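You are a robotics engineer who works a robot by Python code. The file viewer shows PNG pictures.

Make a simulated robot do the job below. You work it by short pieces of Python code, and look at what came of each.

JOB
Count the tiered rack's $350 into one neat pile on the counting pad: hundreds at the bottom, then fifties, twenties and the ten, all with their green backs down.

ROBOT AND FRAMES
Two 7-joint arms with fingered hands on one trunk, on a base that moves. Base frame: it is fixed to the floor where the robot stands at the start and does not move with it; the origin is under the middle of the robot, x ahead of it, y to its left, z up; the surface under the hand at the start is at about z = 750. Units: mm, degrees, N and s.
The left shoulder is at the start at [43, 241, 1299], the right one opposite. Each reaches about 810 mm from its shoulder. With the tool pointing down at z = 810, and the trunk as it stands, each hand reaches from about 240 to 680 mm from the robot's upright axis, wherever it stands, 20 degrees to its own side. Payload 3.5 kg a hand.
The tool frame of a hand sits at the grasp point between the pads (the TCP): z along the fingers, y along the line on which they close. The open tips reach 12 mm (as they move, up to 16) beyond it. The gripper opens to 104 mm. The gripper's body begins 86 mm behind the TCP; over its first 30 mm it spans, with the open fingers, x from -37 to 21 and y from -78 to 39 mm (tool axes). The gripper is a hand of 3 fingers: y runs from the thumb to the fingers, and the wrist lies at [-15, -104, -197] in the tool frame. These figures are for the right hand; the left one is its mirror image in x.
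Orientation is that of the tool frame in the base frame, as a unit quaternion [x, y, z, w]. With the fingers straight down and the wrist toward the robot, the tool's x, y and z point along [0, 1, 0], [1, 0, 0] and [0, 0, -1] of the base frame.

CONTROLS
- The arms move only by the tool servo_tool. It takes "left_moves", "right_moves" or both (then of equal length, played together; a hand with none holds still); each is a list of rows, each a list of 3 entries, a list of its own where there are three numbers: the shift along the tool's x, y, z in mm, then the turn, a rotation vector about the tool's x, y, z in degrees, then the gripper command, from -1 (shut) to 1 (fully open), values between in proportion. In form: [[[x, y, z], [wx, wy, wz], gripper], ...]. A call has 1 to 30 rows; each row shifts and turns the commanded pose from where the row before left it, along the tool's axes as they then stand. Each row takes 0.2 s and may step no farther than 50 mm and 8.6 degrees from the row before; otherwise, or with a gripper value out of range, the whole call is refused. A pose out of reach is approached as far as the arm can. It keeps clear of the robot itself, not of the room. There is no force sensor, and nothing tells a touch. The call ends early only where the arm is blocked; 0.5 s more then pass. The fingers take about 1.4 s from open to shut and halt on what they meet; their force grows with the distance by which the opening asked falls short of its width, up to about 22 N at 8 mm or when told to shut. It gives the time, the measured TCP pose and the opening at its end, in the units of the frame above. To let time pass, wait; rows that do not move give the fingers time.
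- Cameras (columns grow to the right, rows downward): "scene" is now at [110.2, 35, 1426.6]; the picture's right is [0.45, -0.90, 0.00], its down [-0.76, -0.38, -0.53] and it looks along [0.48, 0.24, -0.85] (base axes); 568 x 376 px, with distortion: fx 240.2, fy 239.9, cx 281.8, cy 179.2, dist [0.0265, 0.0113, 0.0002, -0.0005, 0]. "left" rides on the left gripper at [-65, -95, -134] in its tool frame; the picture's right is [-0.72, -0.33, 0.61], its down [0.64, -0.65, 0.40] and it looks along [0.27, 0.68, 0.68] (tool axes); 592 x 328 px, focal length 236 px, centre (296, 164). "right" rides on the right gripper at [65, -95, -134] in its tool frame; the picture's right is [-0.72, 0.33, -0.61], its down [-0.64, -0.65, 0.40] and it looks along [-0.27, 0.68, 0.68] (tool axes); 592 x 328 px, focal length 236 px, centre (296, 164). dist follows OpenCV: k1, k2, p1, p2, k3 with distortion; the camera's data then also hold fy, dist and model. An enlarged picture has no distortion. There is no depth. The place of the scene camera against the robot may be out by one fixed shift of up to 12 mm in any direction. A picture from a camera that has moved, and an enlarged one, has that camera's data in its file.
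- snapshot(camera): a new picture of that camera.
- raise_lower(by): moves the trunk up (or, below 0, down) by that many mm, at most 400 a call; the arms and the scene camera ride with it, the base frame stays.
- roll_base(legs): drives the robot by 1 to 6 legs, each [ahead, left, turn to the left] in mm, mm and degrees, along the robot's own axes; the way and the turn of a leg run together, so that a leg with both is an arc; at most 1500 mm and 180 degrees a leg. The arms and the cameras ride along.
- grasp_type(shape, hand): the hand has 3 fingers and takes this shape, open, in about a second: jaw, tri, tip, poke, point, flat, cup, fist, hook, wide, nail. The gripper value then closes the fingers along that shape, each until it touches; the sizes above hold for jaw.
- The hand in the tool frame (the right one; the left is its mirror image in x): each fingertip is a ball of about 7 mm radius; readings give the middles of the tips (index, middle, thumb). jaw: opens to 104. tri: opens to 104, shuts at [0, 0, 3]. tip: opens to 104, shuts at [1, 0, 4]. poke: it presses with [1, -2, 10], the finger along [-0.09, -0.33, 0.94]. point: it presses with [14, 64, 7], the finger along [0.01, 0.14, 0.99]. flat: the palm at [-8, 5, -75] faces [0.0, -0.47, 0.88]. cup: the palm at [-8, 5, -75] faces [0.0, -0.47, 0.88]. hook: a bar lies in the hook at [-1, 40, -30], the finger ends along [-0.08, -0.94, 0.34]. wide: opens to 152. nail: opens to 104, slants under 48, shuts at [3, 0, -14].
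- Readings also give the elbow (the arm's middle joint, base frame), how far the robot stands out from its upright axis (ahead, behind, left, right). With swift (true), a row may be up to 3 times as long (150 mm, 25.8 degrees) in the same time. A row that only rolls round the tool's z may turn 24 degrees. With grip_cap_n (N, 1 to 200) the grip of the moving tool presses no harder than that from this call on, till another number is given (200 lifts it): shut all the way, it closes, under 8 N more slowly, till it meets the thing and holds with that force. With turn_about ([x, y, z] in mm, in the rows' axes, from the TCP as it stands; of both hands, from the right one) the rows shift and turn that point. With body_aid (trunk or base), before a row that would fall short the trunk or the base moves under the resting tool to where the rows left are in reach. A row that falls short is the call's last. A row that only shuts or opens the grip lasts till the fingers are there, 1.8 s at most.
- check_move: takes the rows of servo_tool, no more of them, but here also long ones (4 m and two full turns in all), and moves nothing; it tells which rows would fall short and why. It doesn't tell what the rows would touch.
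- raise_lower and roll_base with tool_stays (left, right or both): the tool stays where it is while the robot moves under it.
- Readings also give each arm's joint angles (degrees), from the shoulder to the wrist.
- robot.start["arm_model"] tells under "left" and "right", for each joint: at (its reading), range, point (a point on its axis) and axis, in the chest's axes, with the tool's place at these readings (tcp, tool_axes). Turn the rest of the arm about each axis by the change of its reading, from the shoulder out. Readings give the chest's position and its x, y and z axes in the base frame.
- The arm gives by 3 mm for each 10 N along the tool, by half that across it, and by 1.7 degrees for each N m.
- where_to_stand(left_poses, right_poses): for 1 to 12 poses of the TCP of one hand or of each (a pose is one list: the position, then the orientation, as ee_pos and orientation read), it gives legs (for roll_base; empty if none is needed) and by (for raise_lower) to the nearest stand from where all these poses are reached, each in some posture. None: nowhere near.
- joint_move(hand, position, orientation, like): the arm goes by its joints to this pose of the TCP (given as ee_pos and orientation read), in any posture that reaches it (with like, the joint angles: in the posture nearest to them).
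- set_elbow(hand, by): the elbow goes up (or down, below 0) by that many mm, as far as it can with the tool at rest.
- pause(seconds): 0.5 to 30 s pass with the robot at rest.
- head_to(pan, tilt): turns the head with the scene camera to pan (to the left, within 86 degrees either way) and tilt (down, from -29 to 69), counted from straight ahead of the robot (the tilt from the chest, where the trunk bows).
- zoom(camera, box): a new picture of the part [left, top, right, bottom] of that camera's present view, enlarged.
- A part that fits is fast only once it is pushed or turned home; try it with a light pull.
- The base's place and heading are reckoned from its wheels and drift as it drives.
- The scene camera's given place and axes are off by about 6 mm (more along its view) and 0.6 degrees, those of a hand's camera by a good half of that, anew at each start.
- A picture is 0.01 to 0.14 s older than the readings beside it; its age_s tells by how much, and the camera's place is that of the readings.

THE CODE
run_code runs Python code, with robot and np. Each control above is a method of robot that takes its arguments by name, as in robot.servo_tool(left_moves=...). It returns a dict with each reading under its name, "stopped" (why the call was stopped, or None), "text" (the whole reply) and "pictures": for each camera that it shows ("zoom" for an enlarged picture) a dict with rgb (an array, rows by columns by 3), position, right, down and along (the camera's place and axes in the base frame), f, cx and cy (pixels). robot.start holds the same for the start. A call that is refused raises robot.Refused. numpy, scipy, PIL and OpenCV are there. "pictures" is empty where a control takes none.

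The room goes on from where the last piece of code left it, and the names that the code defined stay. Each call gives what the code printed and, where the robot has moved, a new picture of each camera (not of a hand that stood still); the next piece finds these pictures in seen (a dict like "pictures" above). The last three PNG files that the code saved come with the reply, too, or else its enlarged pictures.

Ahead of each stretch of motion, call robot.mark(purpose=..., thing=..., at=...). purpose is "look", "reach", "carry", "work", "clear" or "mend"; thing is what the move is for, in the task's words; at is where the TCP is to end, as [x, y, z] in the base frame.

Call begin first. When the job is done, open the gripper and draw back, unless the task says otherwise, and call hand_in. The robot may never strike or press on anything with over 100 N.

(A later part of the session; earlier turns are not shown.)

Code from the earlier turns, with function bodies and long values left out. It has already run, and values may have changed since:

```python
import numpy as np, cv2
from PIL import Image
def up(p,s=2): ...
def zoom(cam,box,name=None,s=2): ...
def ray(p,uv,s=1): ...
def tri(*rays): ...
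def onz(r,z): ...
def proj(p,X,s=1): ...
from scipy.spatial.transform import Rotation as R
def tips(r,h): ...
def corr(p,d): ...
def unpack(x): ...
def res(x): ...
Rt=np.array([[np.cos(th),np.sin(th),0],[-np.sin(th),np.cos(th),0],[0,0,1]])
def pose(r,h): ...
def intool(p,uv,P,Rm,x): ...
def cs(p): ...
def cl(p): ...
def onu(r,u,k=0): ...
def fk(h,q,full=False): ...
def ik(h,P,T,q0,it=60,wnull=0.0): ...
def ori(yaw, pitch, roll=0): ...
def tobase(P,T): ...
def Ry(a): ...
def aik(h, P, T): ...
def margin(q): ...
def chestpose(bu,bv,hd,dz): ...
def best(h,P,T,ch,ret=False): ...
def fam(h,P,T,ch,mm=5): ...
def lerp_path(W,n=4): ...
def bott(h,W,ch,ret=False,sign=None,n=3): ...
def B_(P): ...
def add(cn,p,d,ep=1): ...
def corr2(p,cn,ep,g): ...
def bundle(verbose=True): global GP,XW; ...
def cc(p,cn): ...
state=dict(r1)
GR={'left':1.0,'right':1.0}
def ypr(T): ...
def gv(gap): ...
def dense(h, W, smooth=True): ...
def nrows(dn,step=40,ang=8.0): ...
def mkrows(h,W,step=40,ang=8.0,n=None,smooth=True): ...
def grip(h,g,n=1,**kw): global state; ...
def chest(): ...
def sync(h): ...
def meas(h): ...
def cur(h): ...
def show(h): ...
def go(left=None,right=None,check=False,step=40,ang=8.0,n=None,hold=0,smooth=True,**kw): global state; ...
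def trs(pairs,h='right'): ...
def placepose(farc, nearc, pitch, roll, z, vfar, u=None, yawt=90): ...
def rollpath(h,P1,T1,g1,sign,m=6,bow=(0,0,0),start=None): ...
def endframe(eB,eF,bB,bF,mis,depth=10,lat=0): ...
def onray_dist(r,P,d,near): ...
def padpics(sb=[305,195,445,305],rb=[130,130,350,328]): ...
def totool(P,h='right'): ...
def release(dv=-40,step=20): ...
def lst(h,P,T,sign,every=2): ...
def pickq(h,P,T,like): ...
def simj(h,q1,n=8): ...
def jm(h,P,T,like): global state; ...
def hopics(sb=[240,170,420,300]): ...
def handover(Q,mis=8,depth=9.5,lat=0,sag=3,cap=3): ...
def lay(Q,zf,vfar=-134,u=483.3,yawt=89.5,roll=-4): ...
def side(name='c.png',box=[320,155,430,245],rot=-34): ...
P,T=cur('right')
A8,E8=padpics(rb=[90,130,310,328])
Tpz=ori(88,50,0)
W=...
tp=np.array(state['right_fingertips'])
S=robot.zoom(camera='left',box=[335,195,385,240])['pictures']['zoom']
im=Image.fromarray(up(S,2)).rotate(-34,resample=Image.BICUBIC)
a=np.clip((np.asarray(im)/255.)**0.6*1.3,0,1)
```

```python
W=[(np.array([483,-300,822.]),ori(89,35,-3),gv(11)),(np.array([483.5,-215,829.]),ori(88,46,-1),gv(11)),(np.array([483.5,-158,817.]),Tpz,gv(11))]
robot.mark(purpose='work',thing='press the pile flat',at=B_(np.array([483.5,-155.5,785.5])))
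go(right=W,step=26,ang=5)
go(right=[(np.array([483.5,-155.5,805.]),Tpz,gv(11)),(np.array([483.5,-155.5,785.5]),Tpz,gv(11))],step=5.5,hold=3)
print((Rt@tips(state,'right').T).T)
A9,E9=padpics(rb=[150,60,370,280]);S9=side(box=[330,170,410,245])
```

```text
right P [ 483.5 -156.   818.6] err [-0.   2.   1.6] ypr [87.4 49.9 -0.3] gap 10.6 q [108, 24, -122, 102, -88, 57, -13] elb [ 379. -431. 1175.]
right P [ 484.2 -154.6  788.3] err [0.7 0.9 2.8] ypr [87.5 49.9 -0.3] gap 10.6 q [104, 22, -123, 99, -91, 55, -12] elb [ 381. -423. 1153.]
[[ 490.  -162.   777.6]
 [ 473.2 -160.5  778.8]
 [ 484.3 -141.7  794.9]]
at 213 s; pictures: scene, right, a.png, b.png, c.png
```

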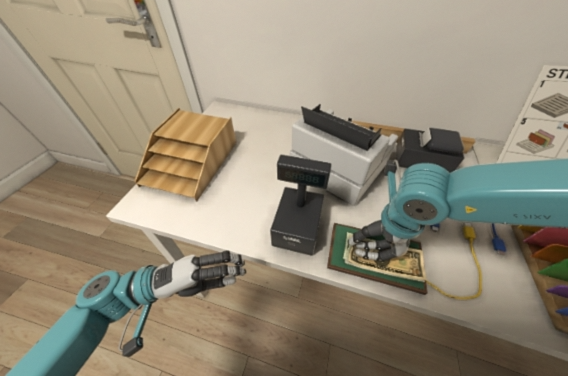

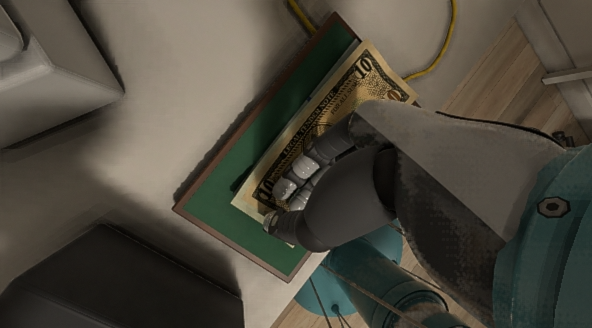

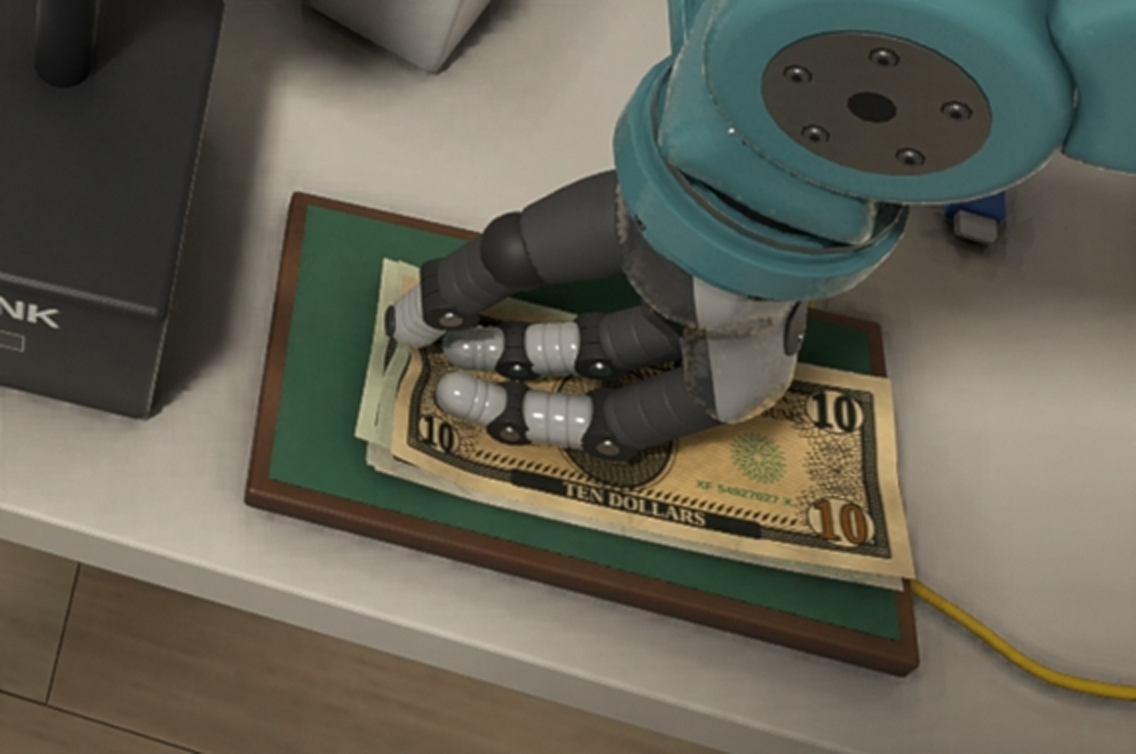

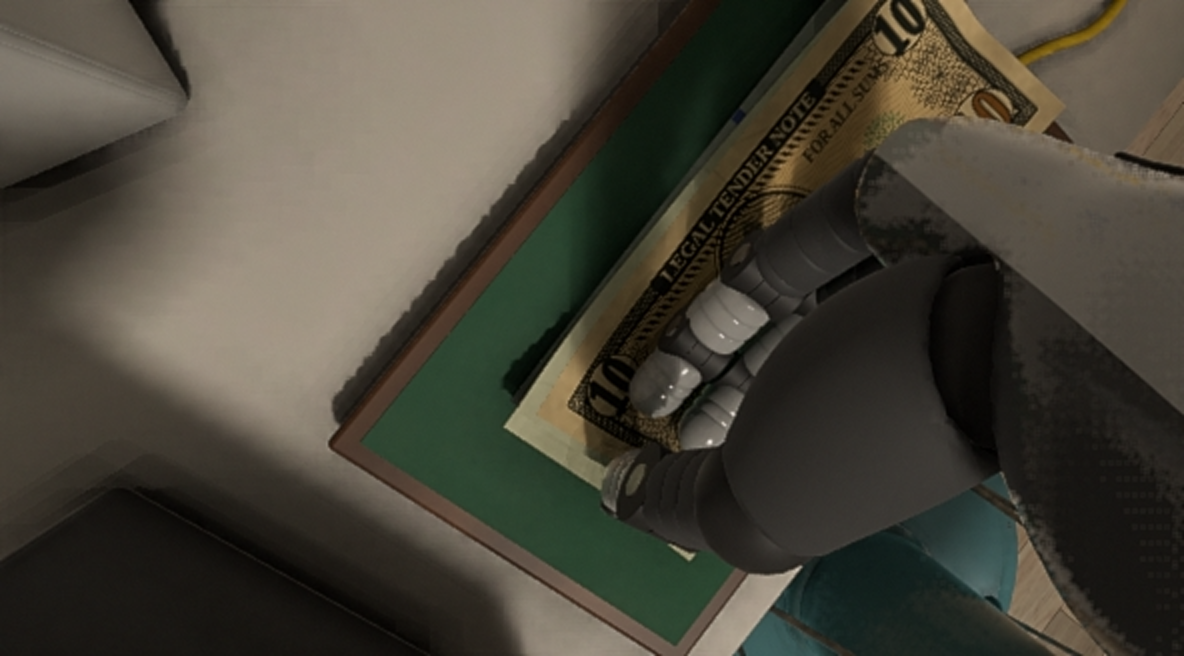

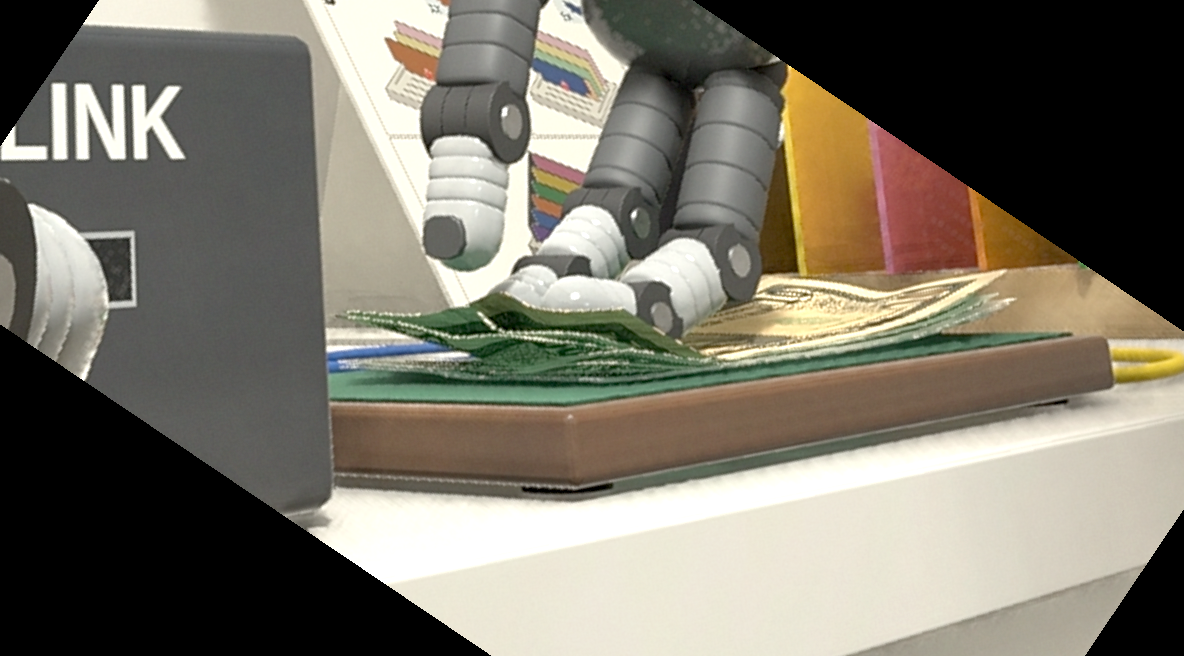

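```python
P,T=cur('right')
go(right=[(P+[0,0,1.5],T,gv(11))],step=5,hold=9)
robot.mark(purpose='clear',thing='the pile',at=B_(np.array([483.5,-165,835.])))
go(right=[(P+[0,0,22],T,gv(11)),(P+[0,-8,48],T,gv(11))],step=6,hold=1)
A9,E9=padpics(rb=[150,30,370,250]);S9=side(box=[330,170,410,245])
```

```text
right P [ 486.  -154.6  788.3] err [2.5 0.9 1.3] ypr [87.4 49.8 -0.3] gap 11.4 q [104, 22, -123, 99, -90, 55, -12] elb [ 381. -423. 1153.]
right P [ 485.1 -163.1  833.9] err [1.6 0.4 0.4] ypr [87.4 49.6 -0.3] gap 10.9 q [111, 26, -122, 104, -86, 58, -14] elb [ 375. -438. 1183.]
at 217 s; pictures: scene, right, a.png, b.png, c.png
```

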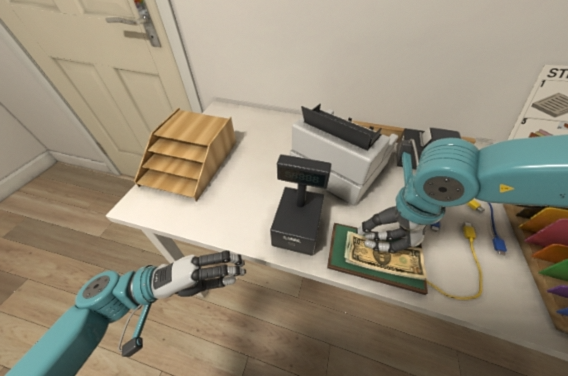

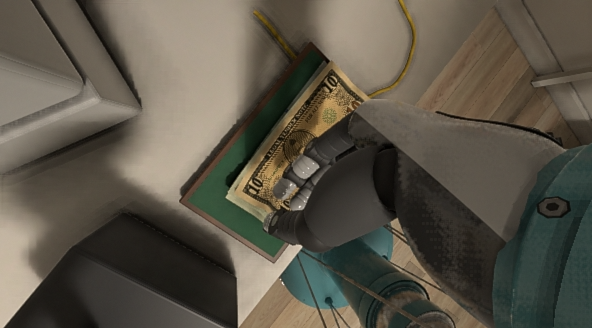

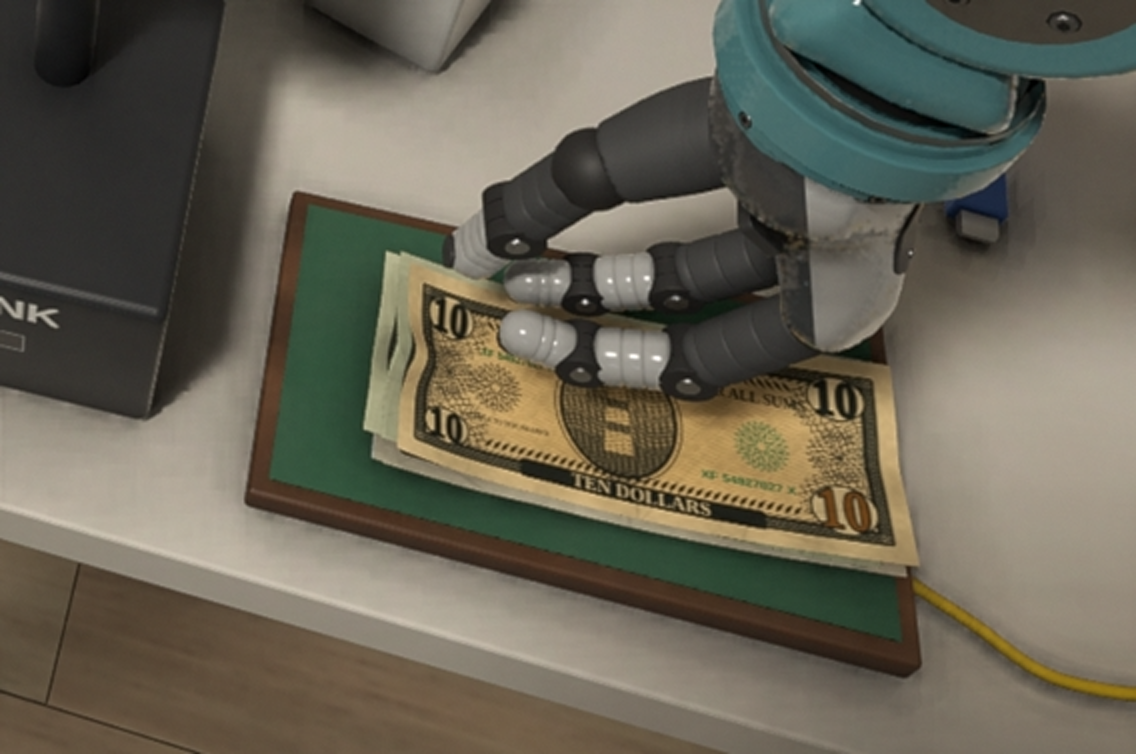

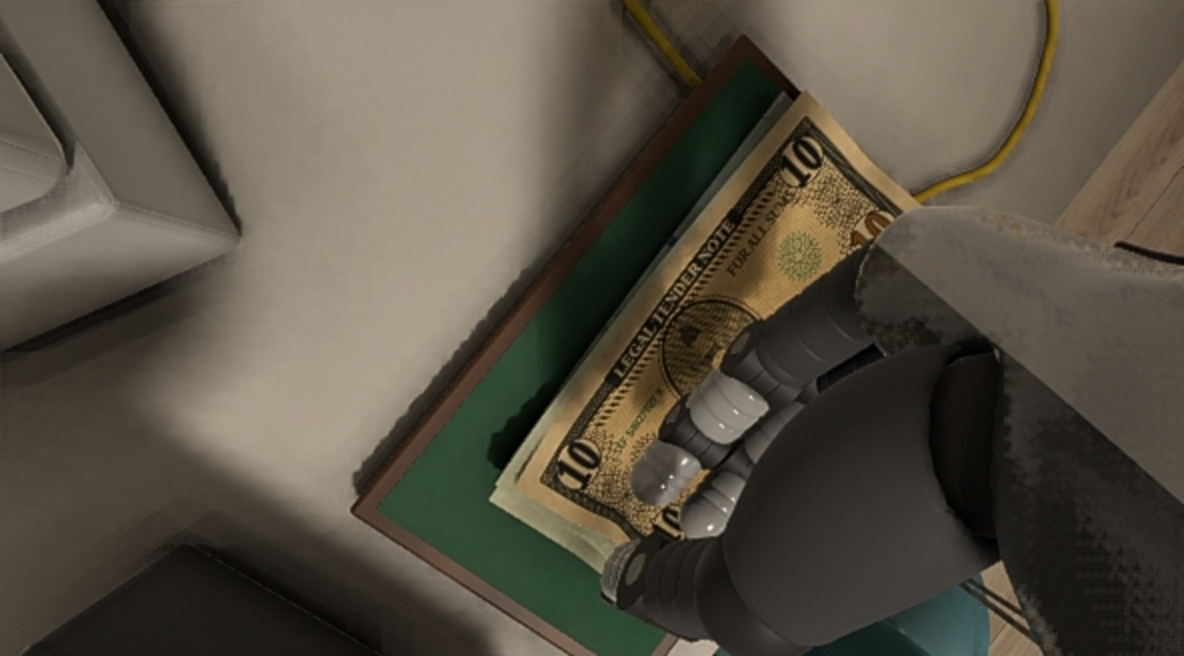

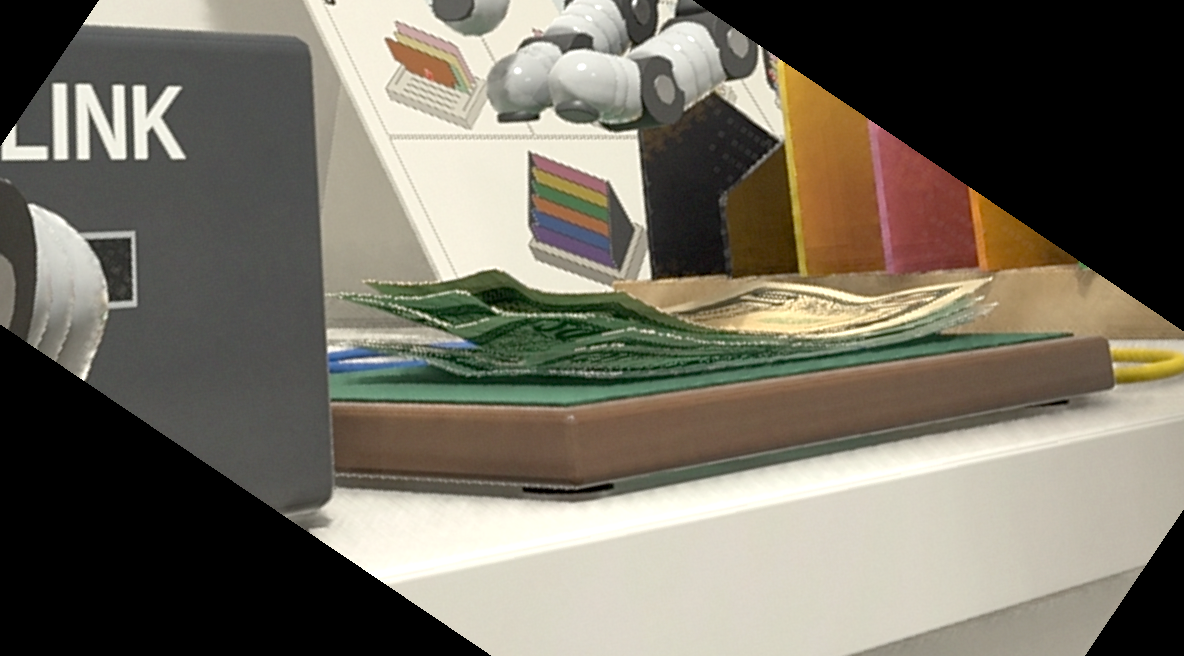

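```python
Q=trs([('b5 farB',(A9,'scene',(386,252)),(E9,'right',(489,500))),('b6 farB',(A9,'scene',(402,252)),(E9,'right',(496,486))),('b7 farB',(A9,'scene',(413,268)),(E9,'right',(520,485))),('b7 nearB',(A9,'scene',(888,365)),(E9,'right',(806,91))),('pad BL',(A9,'scene',(307,206)),(E9,'right',(379,511))),('pad BR',(A9,'scene',(868,329)),(E9,'right',(748,57)))])
E10=zoom('right',[255,40,345,120],'a.png');E11=zoom('right',[205,160,285,240],'b.png');A10=zoom('scene',[338,225,432,287],'c.png')
```

```text
b5 farB tool [28.4  9.6 59.9] [0.3 0.3] tab [ 514.9 -132.9  782.2]
b6 farB tool [29.6 12.7 56.1] [0.1 0.1] tab [ 515.9 -137.8  783. ]
b7 farB tool [24.4 16.  53.2] [0.2 0.2] tab [ 510.6 -141.9  783.1]
b7 nearB tool [ 36.9 133.6 -41.4] [0.1 0.1] tab [ 516.8 -293.2  779.1]
pad BL tool [49.5  0.5 90.7] [0.9 0.9] tab [ 537.2 -106.8  764.6]
pad BR tool [ 56.8 141.6 -31.7] [0.2 0.2] tab [ 536.8 -293.8  766.5]
at 217 s; pictures: a.png, b.png, c.png
```

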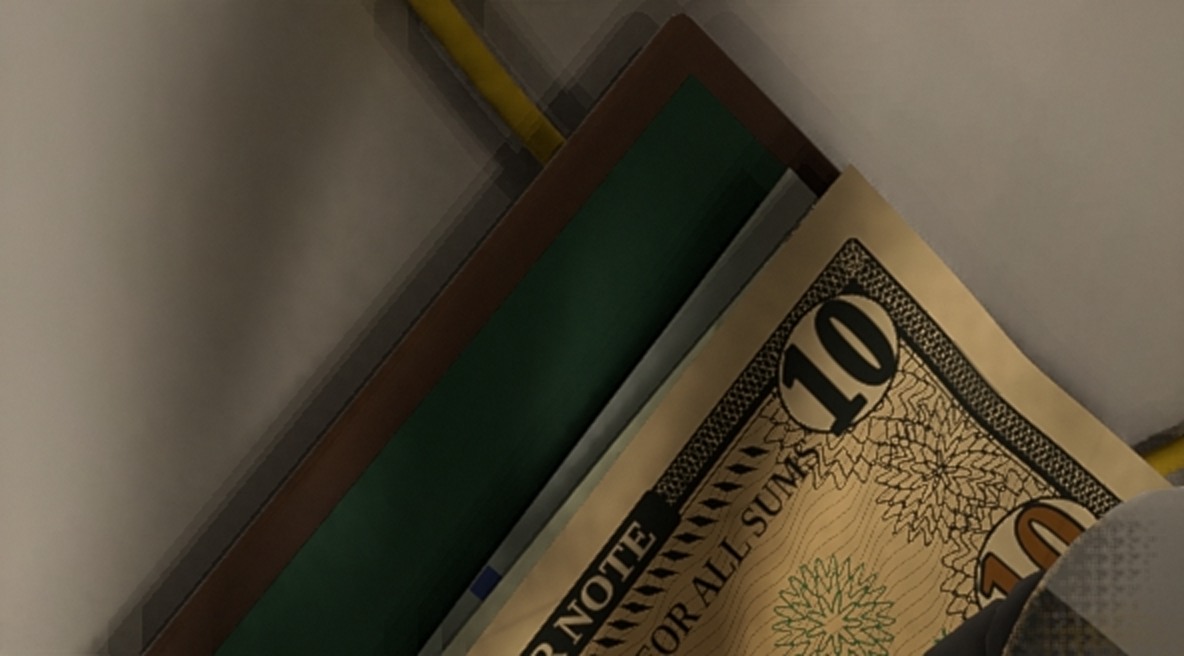

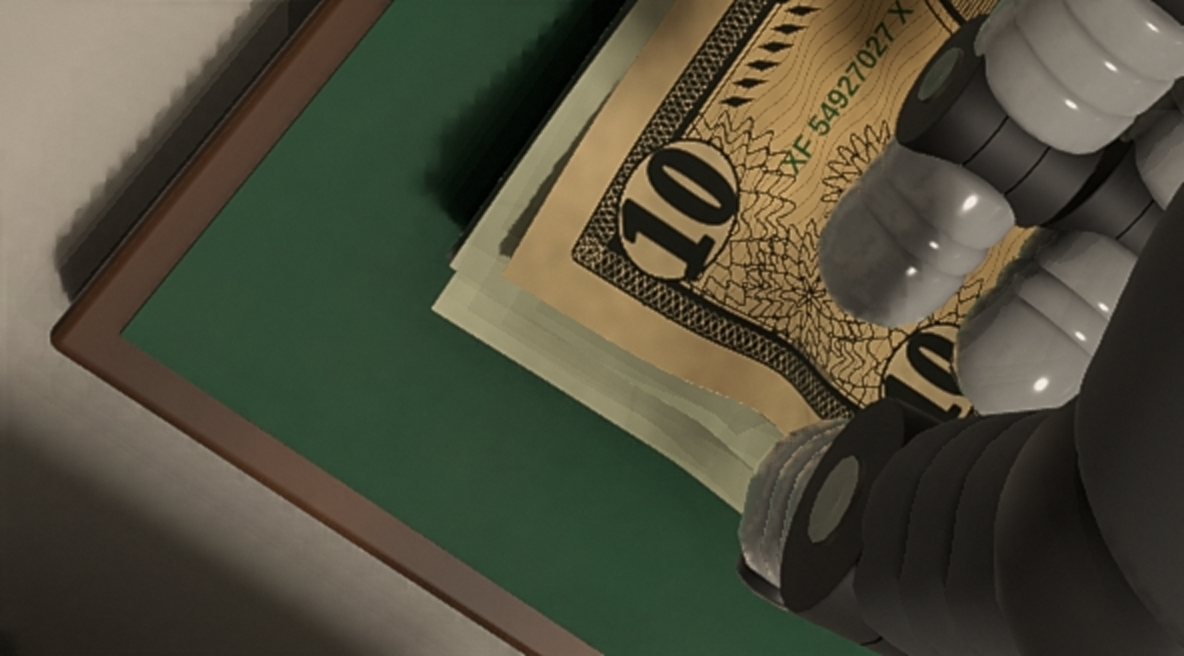

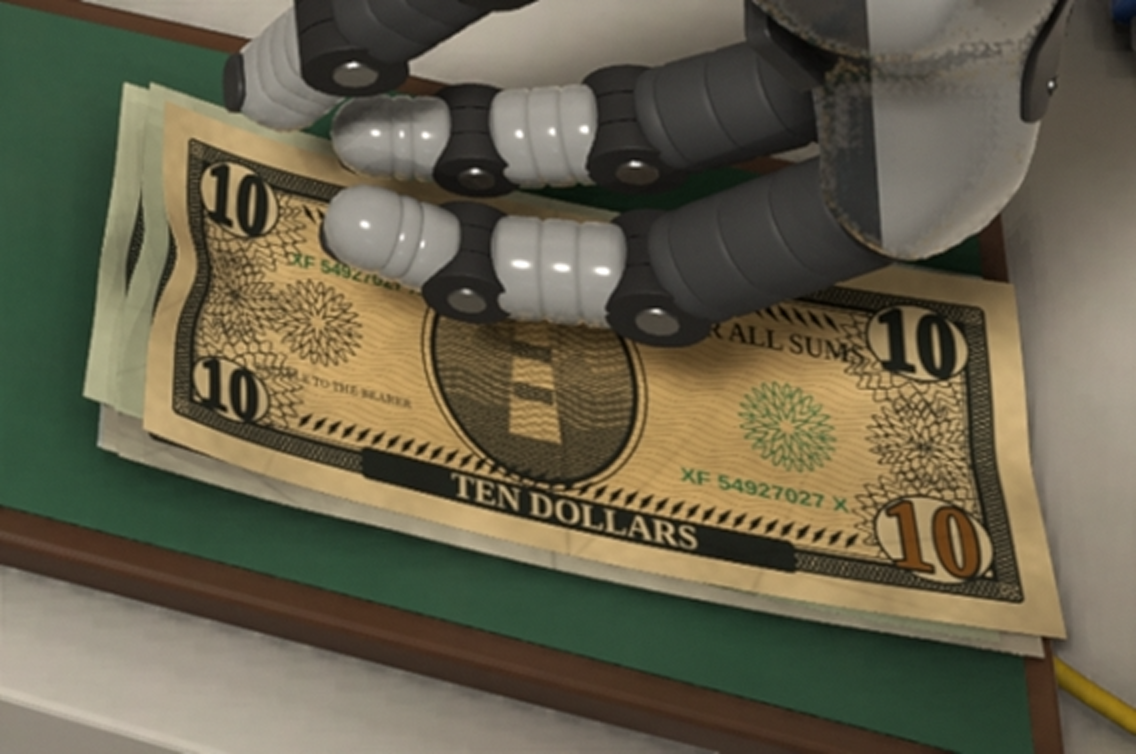

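```python
def oz(p,cn,uv,zs):
    o,d=ray(cc(p,cn),uv,2);return [(Rt@(o+d*(z-o[2])/d[2])).round(1) for z in zs]
for n,uv,zs in [('b5F',(84,398),(776,780)),('b6F',(117,408),(777,781)),('b7F',(143,430),(779,783)),('b4F',(98,446),(771,775)),('b3F',(120,455),(770,774)),('b7RF',(1066,637),(778,781)),('b4RF',(1042,657),(773,777)),('mid front b4',(555,567),(766,770)),('mid front b7',(560,541),(769,773))]:
    print(n,oz(A10,'scene',uv,zs))
print('b1 RB',oz(E10,'right',(790,167),(773,776)),'b1 mid back',oz(E10,'right',(420,650),(766,770)),'b7 RB',oz(E10,'right',(850,164),(777,779)))
print('low LB',oz(E11,'right',(458,245),(771,775)))
Tv=ori(0,90,180);print(Tv)
W=[(np.array([484,-140,838.]),(R.from_matrix(Tpz)*R.from_rotvec(0.5*(R.from_matrix(Tpz).inv()*R.from_matrix(Tv)).as_rotvec())).as_matrix(),gv(15)),(np.array([484,-108,815.]),Tv,gv(20)),(np.array([484,-108,776.]),Tv,gv(20)),(np.array([485,-215,776.]),Tv,gv(90)),(np.array([485,-320,776.]),Tv,gv(90))]
print(go(right=W,check=True))
```

```text
b5F [array([ 452.7, -131.9,  776. ]), array([ 450.7, -131.4,  780. ])]
b6F [array([ 451.8, -137.7,  777. ]), array([ 449.8, -137.1,  781. ])]
b7F [array([ 447.9, -142.2,  779. ]), array([ 445.9, -141.5,  783. ])]
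b4F [array([ 446.8, -135.9,  771. ]), array([ 444.8, -135.3,  775. ])]
b3F [array([ 446.6, -140. ,  770. ]), array([ 444.6, -139.4,  774. ])]
b7RF [array([ 451.7, -295.5,  778. ]), array([ 450.2, -294.2,  781. ])]
b4RF [array([ 449.6, -293.5,  773. ]), array([ 447.6, -291.7,  777. ])]
mid front b4 [array([ 447.6, -216.1,  766. ]), array([ 445.7, -214.9,  770. ])]
mid front b7 [array([ 451.2, -216.1,  769. ]), array([ 449.2, -214.9,  773. ])]
b1 RB [array([ 521.7, -290.9,  773. ]), array([ 522. , -289.4,  776. ])] b1 mid back [array([ 519.3, -220.2,  766. ]), array([ 519.8, -219.5,  770. ])] b7 RB [array([ 516.9, -294.3,  777. ]), array([ 517.2, -293.3,  779. ])]
low LB [array([ 515.3, -138.2,  771. ]), array([ 515.8, -139. ,  775. ])]
[[-0.  1.  0.]
 [ 1.  0.  0.]
 [-0.  0. -1.]]
19 rows; every row is in reach
True
at 217 s; pictures: scene
```

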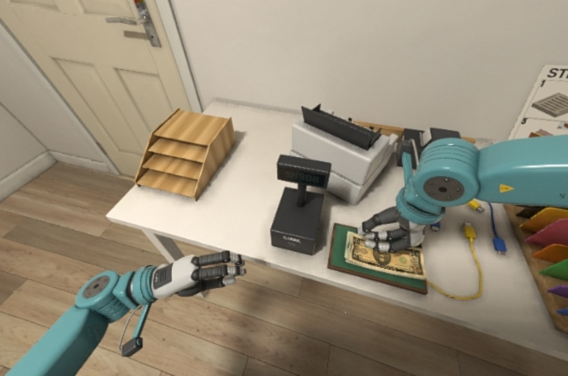

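```python
Tv=ori(0.5,89,180)
mid=lambda Ta_,Tb_,t:(R.from_matrix(Ta_)*R.from_rotvec(t*(R.from_matrix(Ta_).inv()*R.from_matrix(Tb_)).as_rotvec())).as_matrix()
W1=[(np.array([484,-185,838.]),mid(Tpz,Tv,.5),gv(55)),(np.array([484,-205,818.]),Tv,gv(90))]
W2=[(np.array([484.5,-206,790.]),Tv,gv(90)),(np.array([485,-206,776.]),Tv,gv(90))]
assert go(right=W1+W2,check=True)
robot.mark(purpose='reach',thing='the long sides of the pile',at=B_(np.array([485,-206,776.])))
go(right=W1,step=25,ang=8)
go(right=W2,step=9,hold=1)
print((Rt@tips(state,'right').T).T)
A9=zoom('scene',[305,195,445,305],'a.png');E9=zoom('right',[170,90,420,300],'b.png');S9=side(box=[330,170,410,245])
```

```text
14 rows; every row is in reach
right P [ 484.9 -202.9  817.8] err [ 0.9  2.1 -0.2] ypr [  13.7   88.5 -166.5] gap 91.8 q [110, 27, -130, 122, -145, 67, -63] elb [ 371. -448. 1173.]
right P [ 486.  -204.2  777.2] err [1.  1.8 1.2] ypr [  17.8   88.6 -162.3] gap 90.9 q [101, 28, -128, 117, -151, 67, -64] elb [ 371. -449. 1136.]
[[ 538.2 -198.1  774.5]
 [ 537.8 -215.7  774.5]
 [ 433.4 -205.1  773. ]]
at 222 s; pictures: scene, right, a.png, b.png, c.png
```

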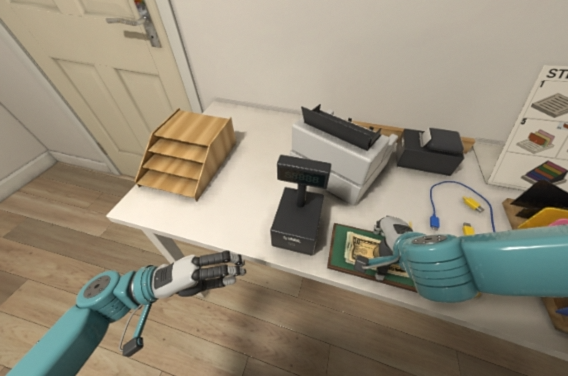

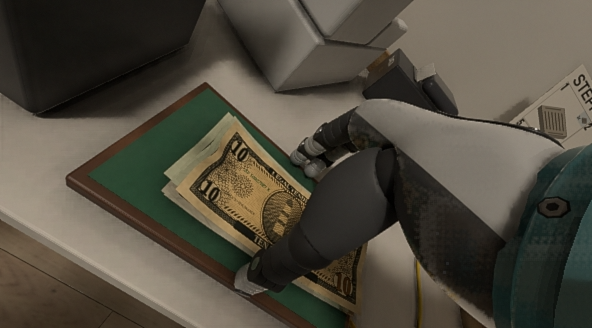

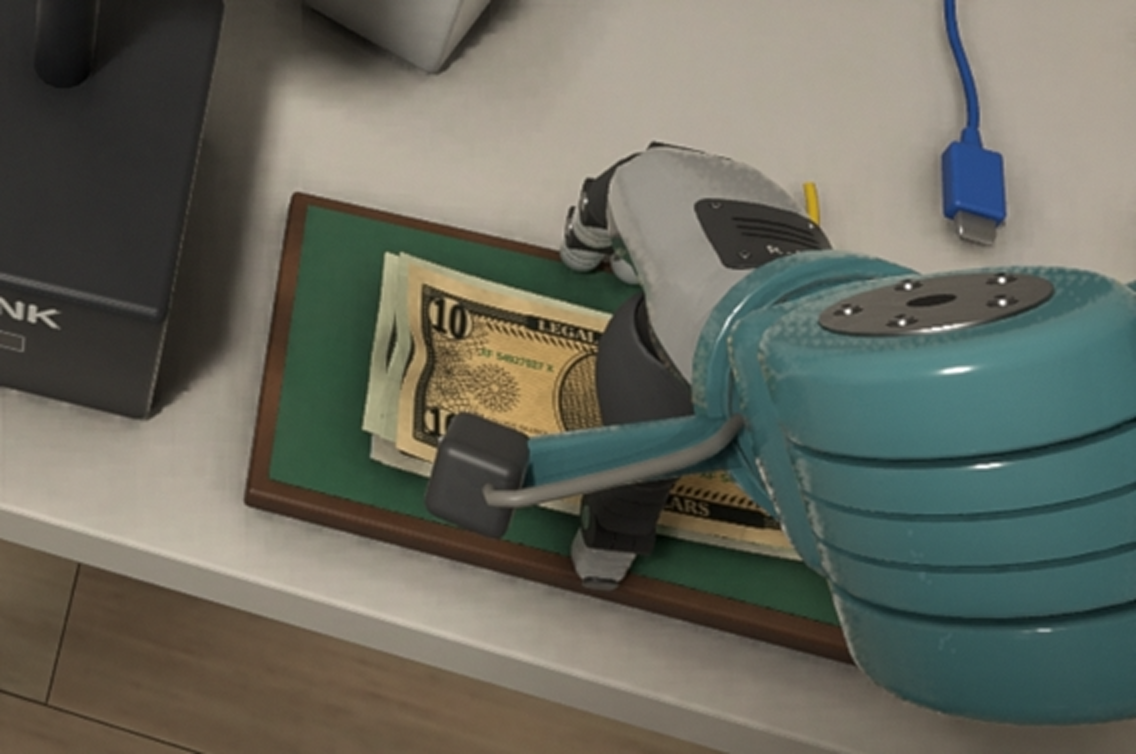

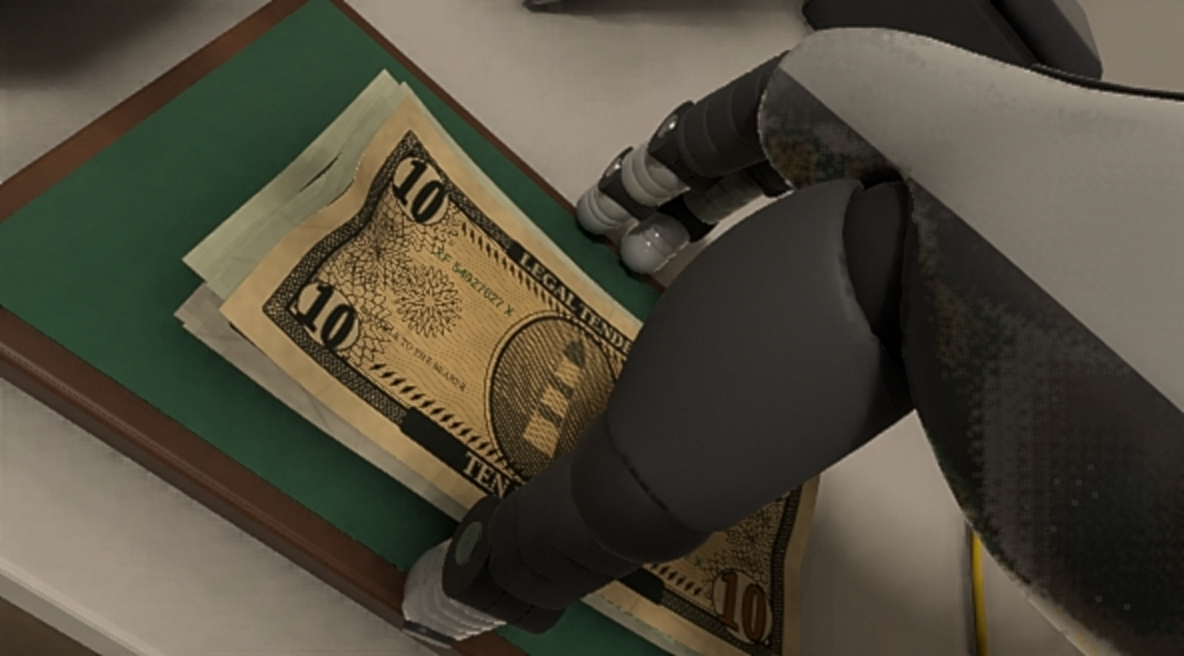

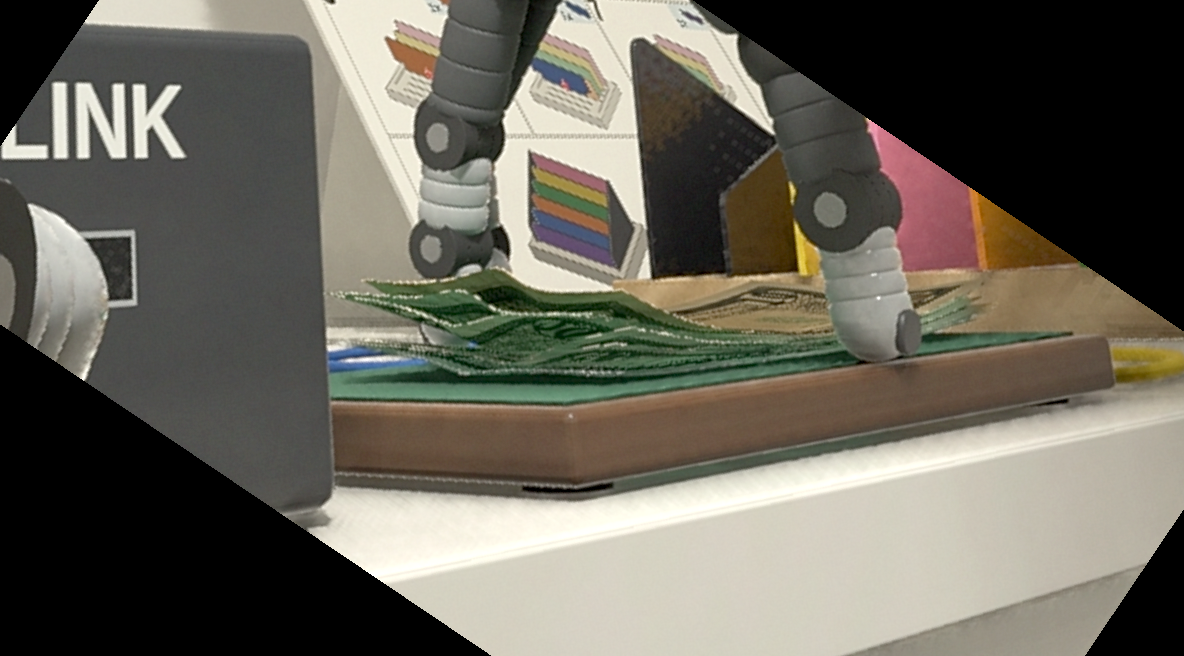

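```python
robot.mark(purpose='work',thing='square the long sides of the pile',at=B_(np.array([485,-206,776.])))
state=robot.servo_tool(right_moves=[[[0,0,0],[0,0,0],gv(g)] for g in (83,77.5,73.5,70,66.5,66.5)],grip_cap_n=3);GR['right']=gv(66.5);show('right')
print((Rt@tips(state,'right').T).T)
A9=zoom('scene',[305,195,445,305],'a.png');E9=zoom('right',[150,90,400,328],'b.png');S9=side(box=[330,170,410,245])
```

```text
right P [ 486.1 -204.5  777.7] err [1.1 1.5 1.7] ypr [  17.7   88.6 -162.2] gap 66.1 q [101, 28, -128, 117, -151, 67, -64] elb [ 371. -451. 1130.]
[[ 526.7 -198.6  775. ]
 [ 526.3 -215.8  774.6]
 [ 446.4 -204.3  773.7]]
at 224 s; pictures: scene, right, a.png, b.png, c.png
```

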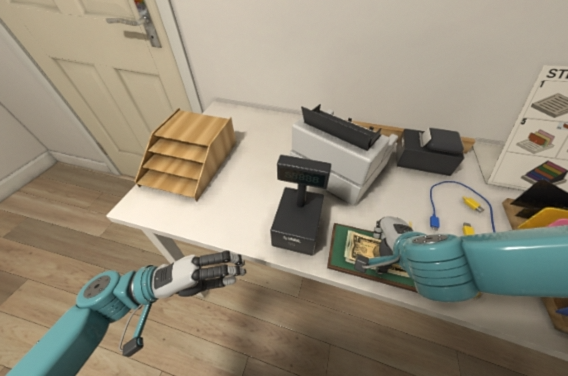

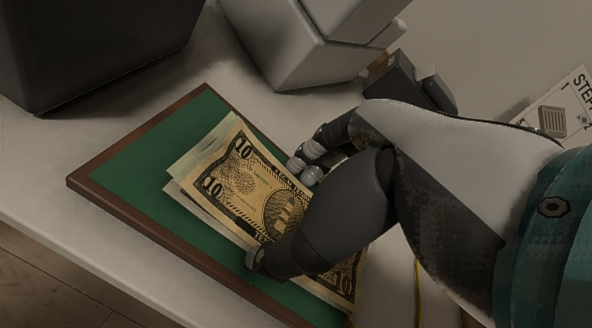

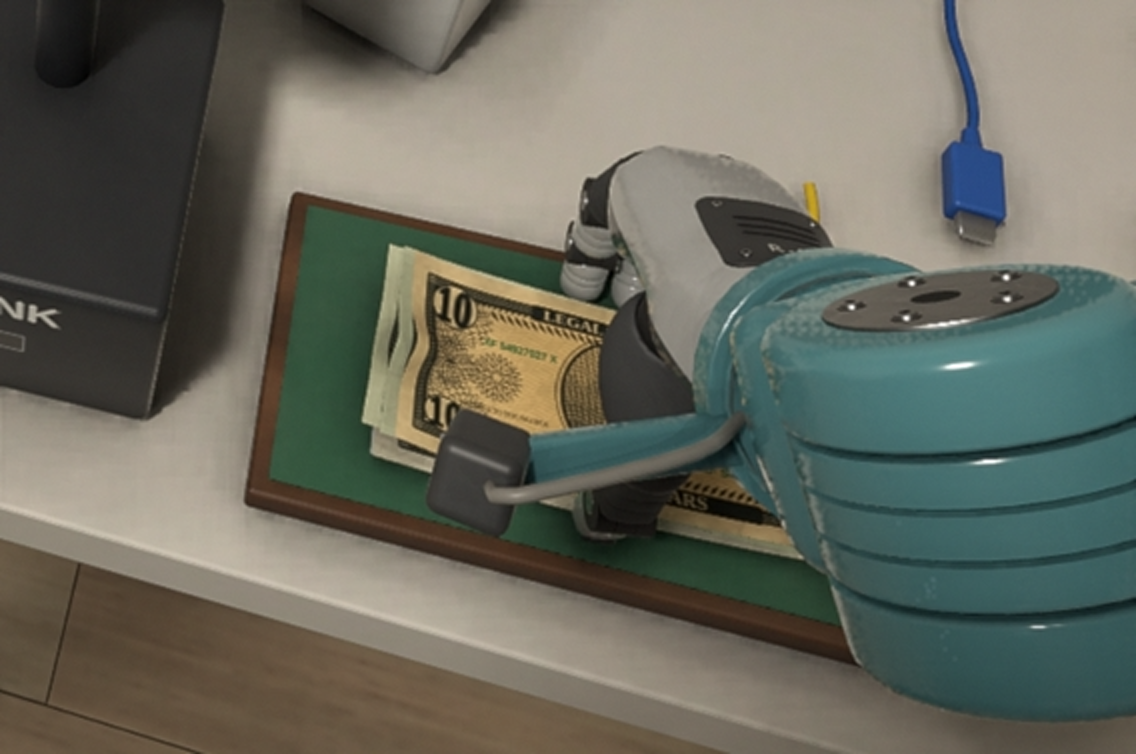

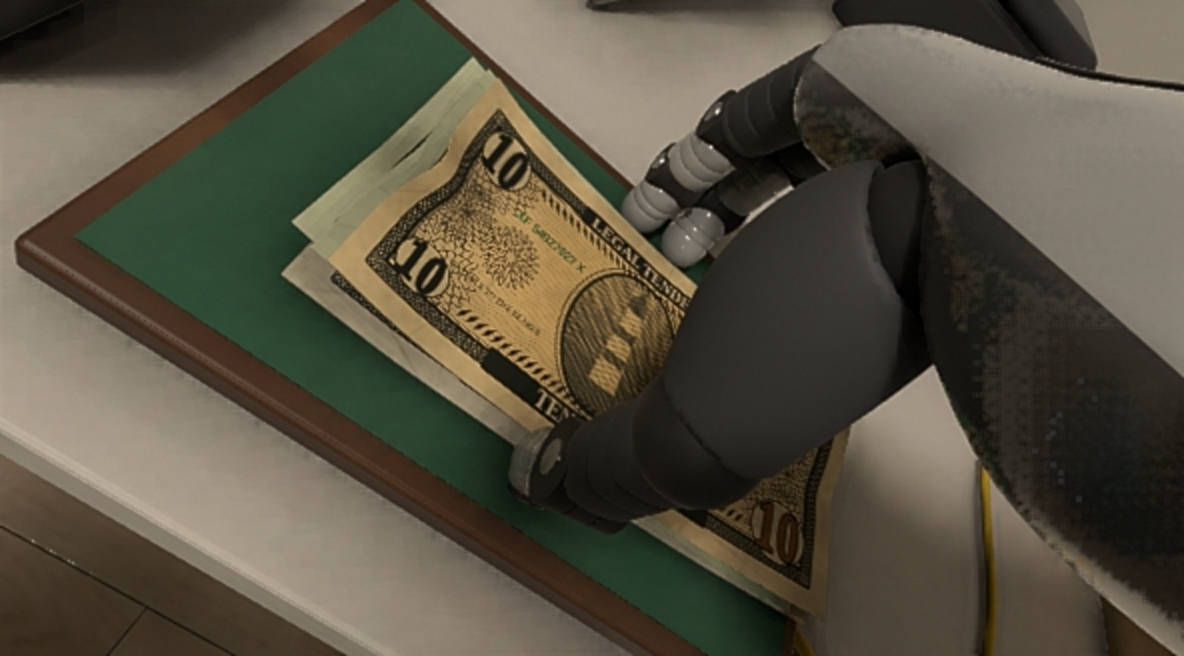

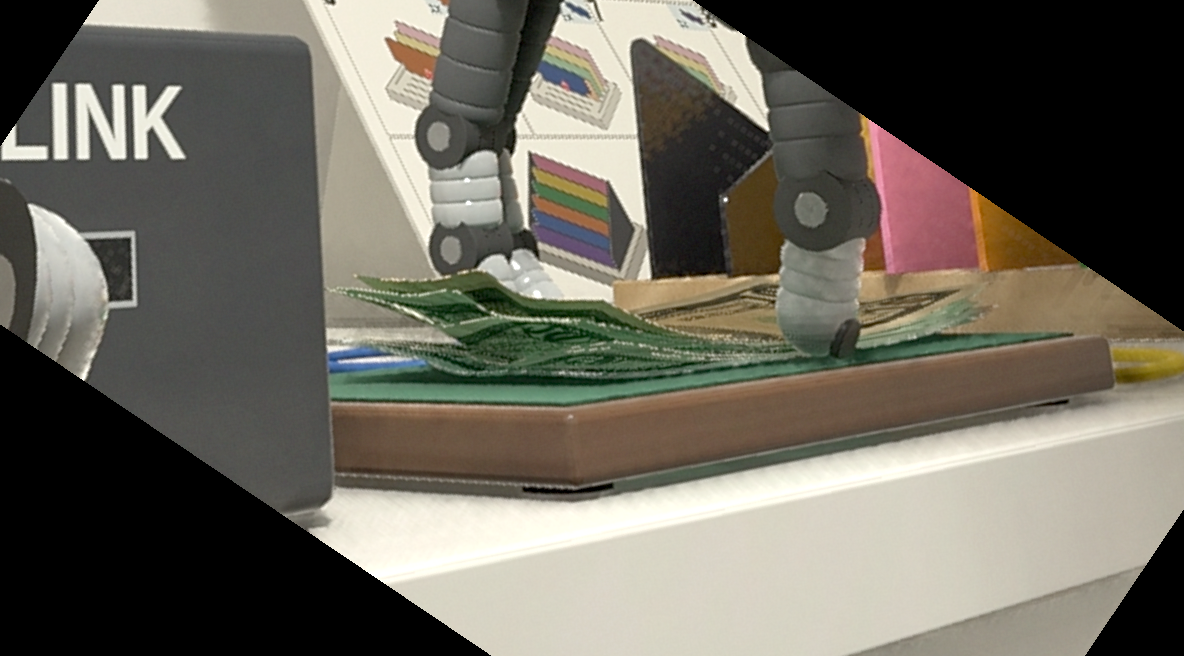

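```python
P,T=cur('right')
Tw=ori(0,89,180);Tw=R.from_euler('z',-6,degrees=True).as_matrix()@Tw
W=[(P+[0,-4,1],T,gv(84)),(np.array([484.5,-250,780.]),T,gv(90)),(np.array([484.5,-316,779.]),mid(T,Tw,.6),gv(88))]
W2=[(np.array([484,-321,776.5]),Tw,gv(26))]
assert go(right=W+W2,check=True)
robot.mark(purpose='reach',thing='the right end of the pile',at=B_(W2[0][0]))
go(right=W[:1],step=5,hold=1)
go(right=W[1:],step=24)
go(right=W2,n=4,hold=1)
print((Rt@tips(state,'right').T).T)
A9=zoom('scene',[305,195,445,305],'a.png');E9=zoom('right',[60,20,360,290],'b.png');S9=side(box=[335,160,425,245])
```

```text
4 rows; every row is in reach
right P [ 484.9 -208.1  777.2] err [-0.1  1.9  0.2] ypr [  17.7   88.6 -162.2] gap 83.8 q [101, 28, -129, 118, -152, 67, -64] elb [ 369. -459. 1136.]
right P [ 484.3 -315.3  779.5] err [-0.2  0.7  0.5] ypr [  15.9   88.5 -160.4] gap 84.9 q [98, 51, -126, 122, -158, 62, -76] elb [ 302. -549. 1123.]
right P [ 486.2 -320.   777.9] err [2.2 1.  1.4] ypr [  10.4   88.5 -163.2] gap 27.8 q [97, 51, -125, 122, -157, 63, -74] elb [ 302. -546. 1120.]
[[ 507.2 -317.3  774.8]
 [ 505.5 -333.6  773.7]
 [ 463.6 -317.5  774.4]]
at 228 s; pictures: scene, right, a.png, b.png, c.png
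```

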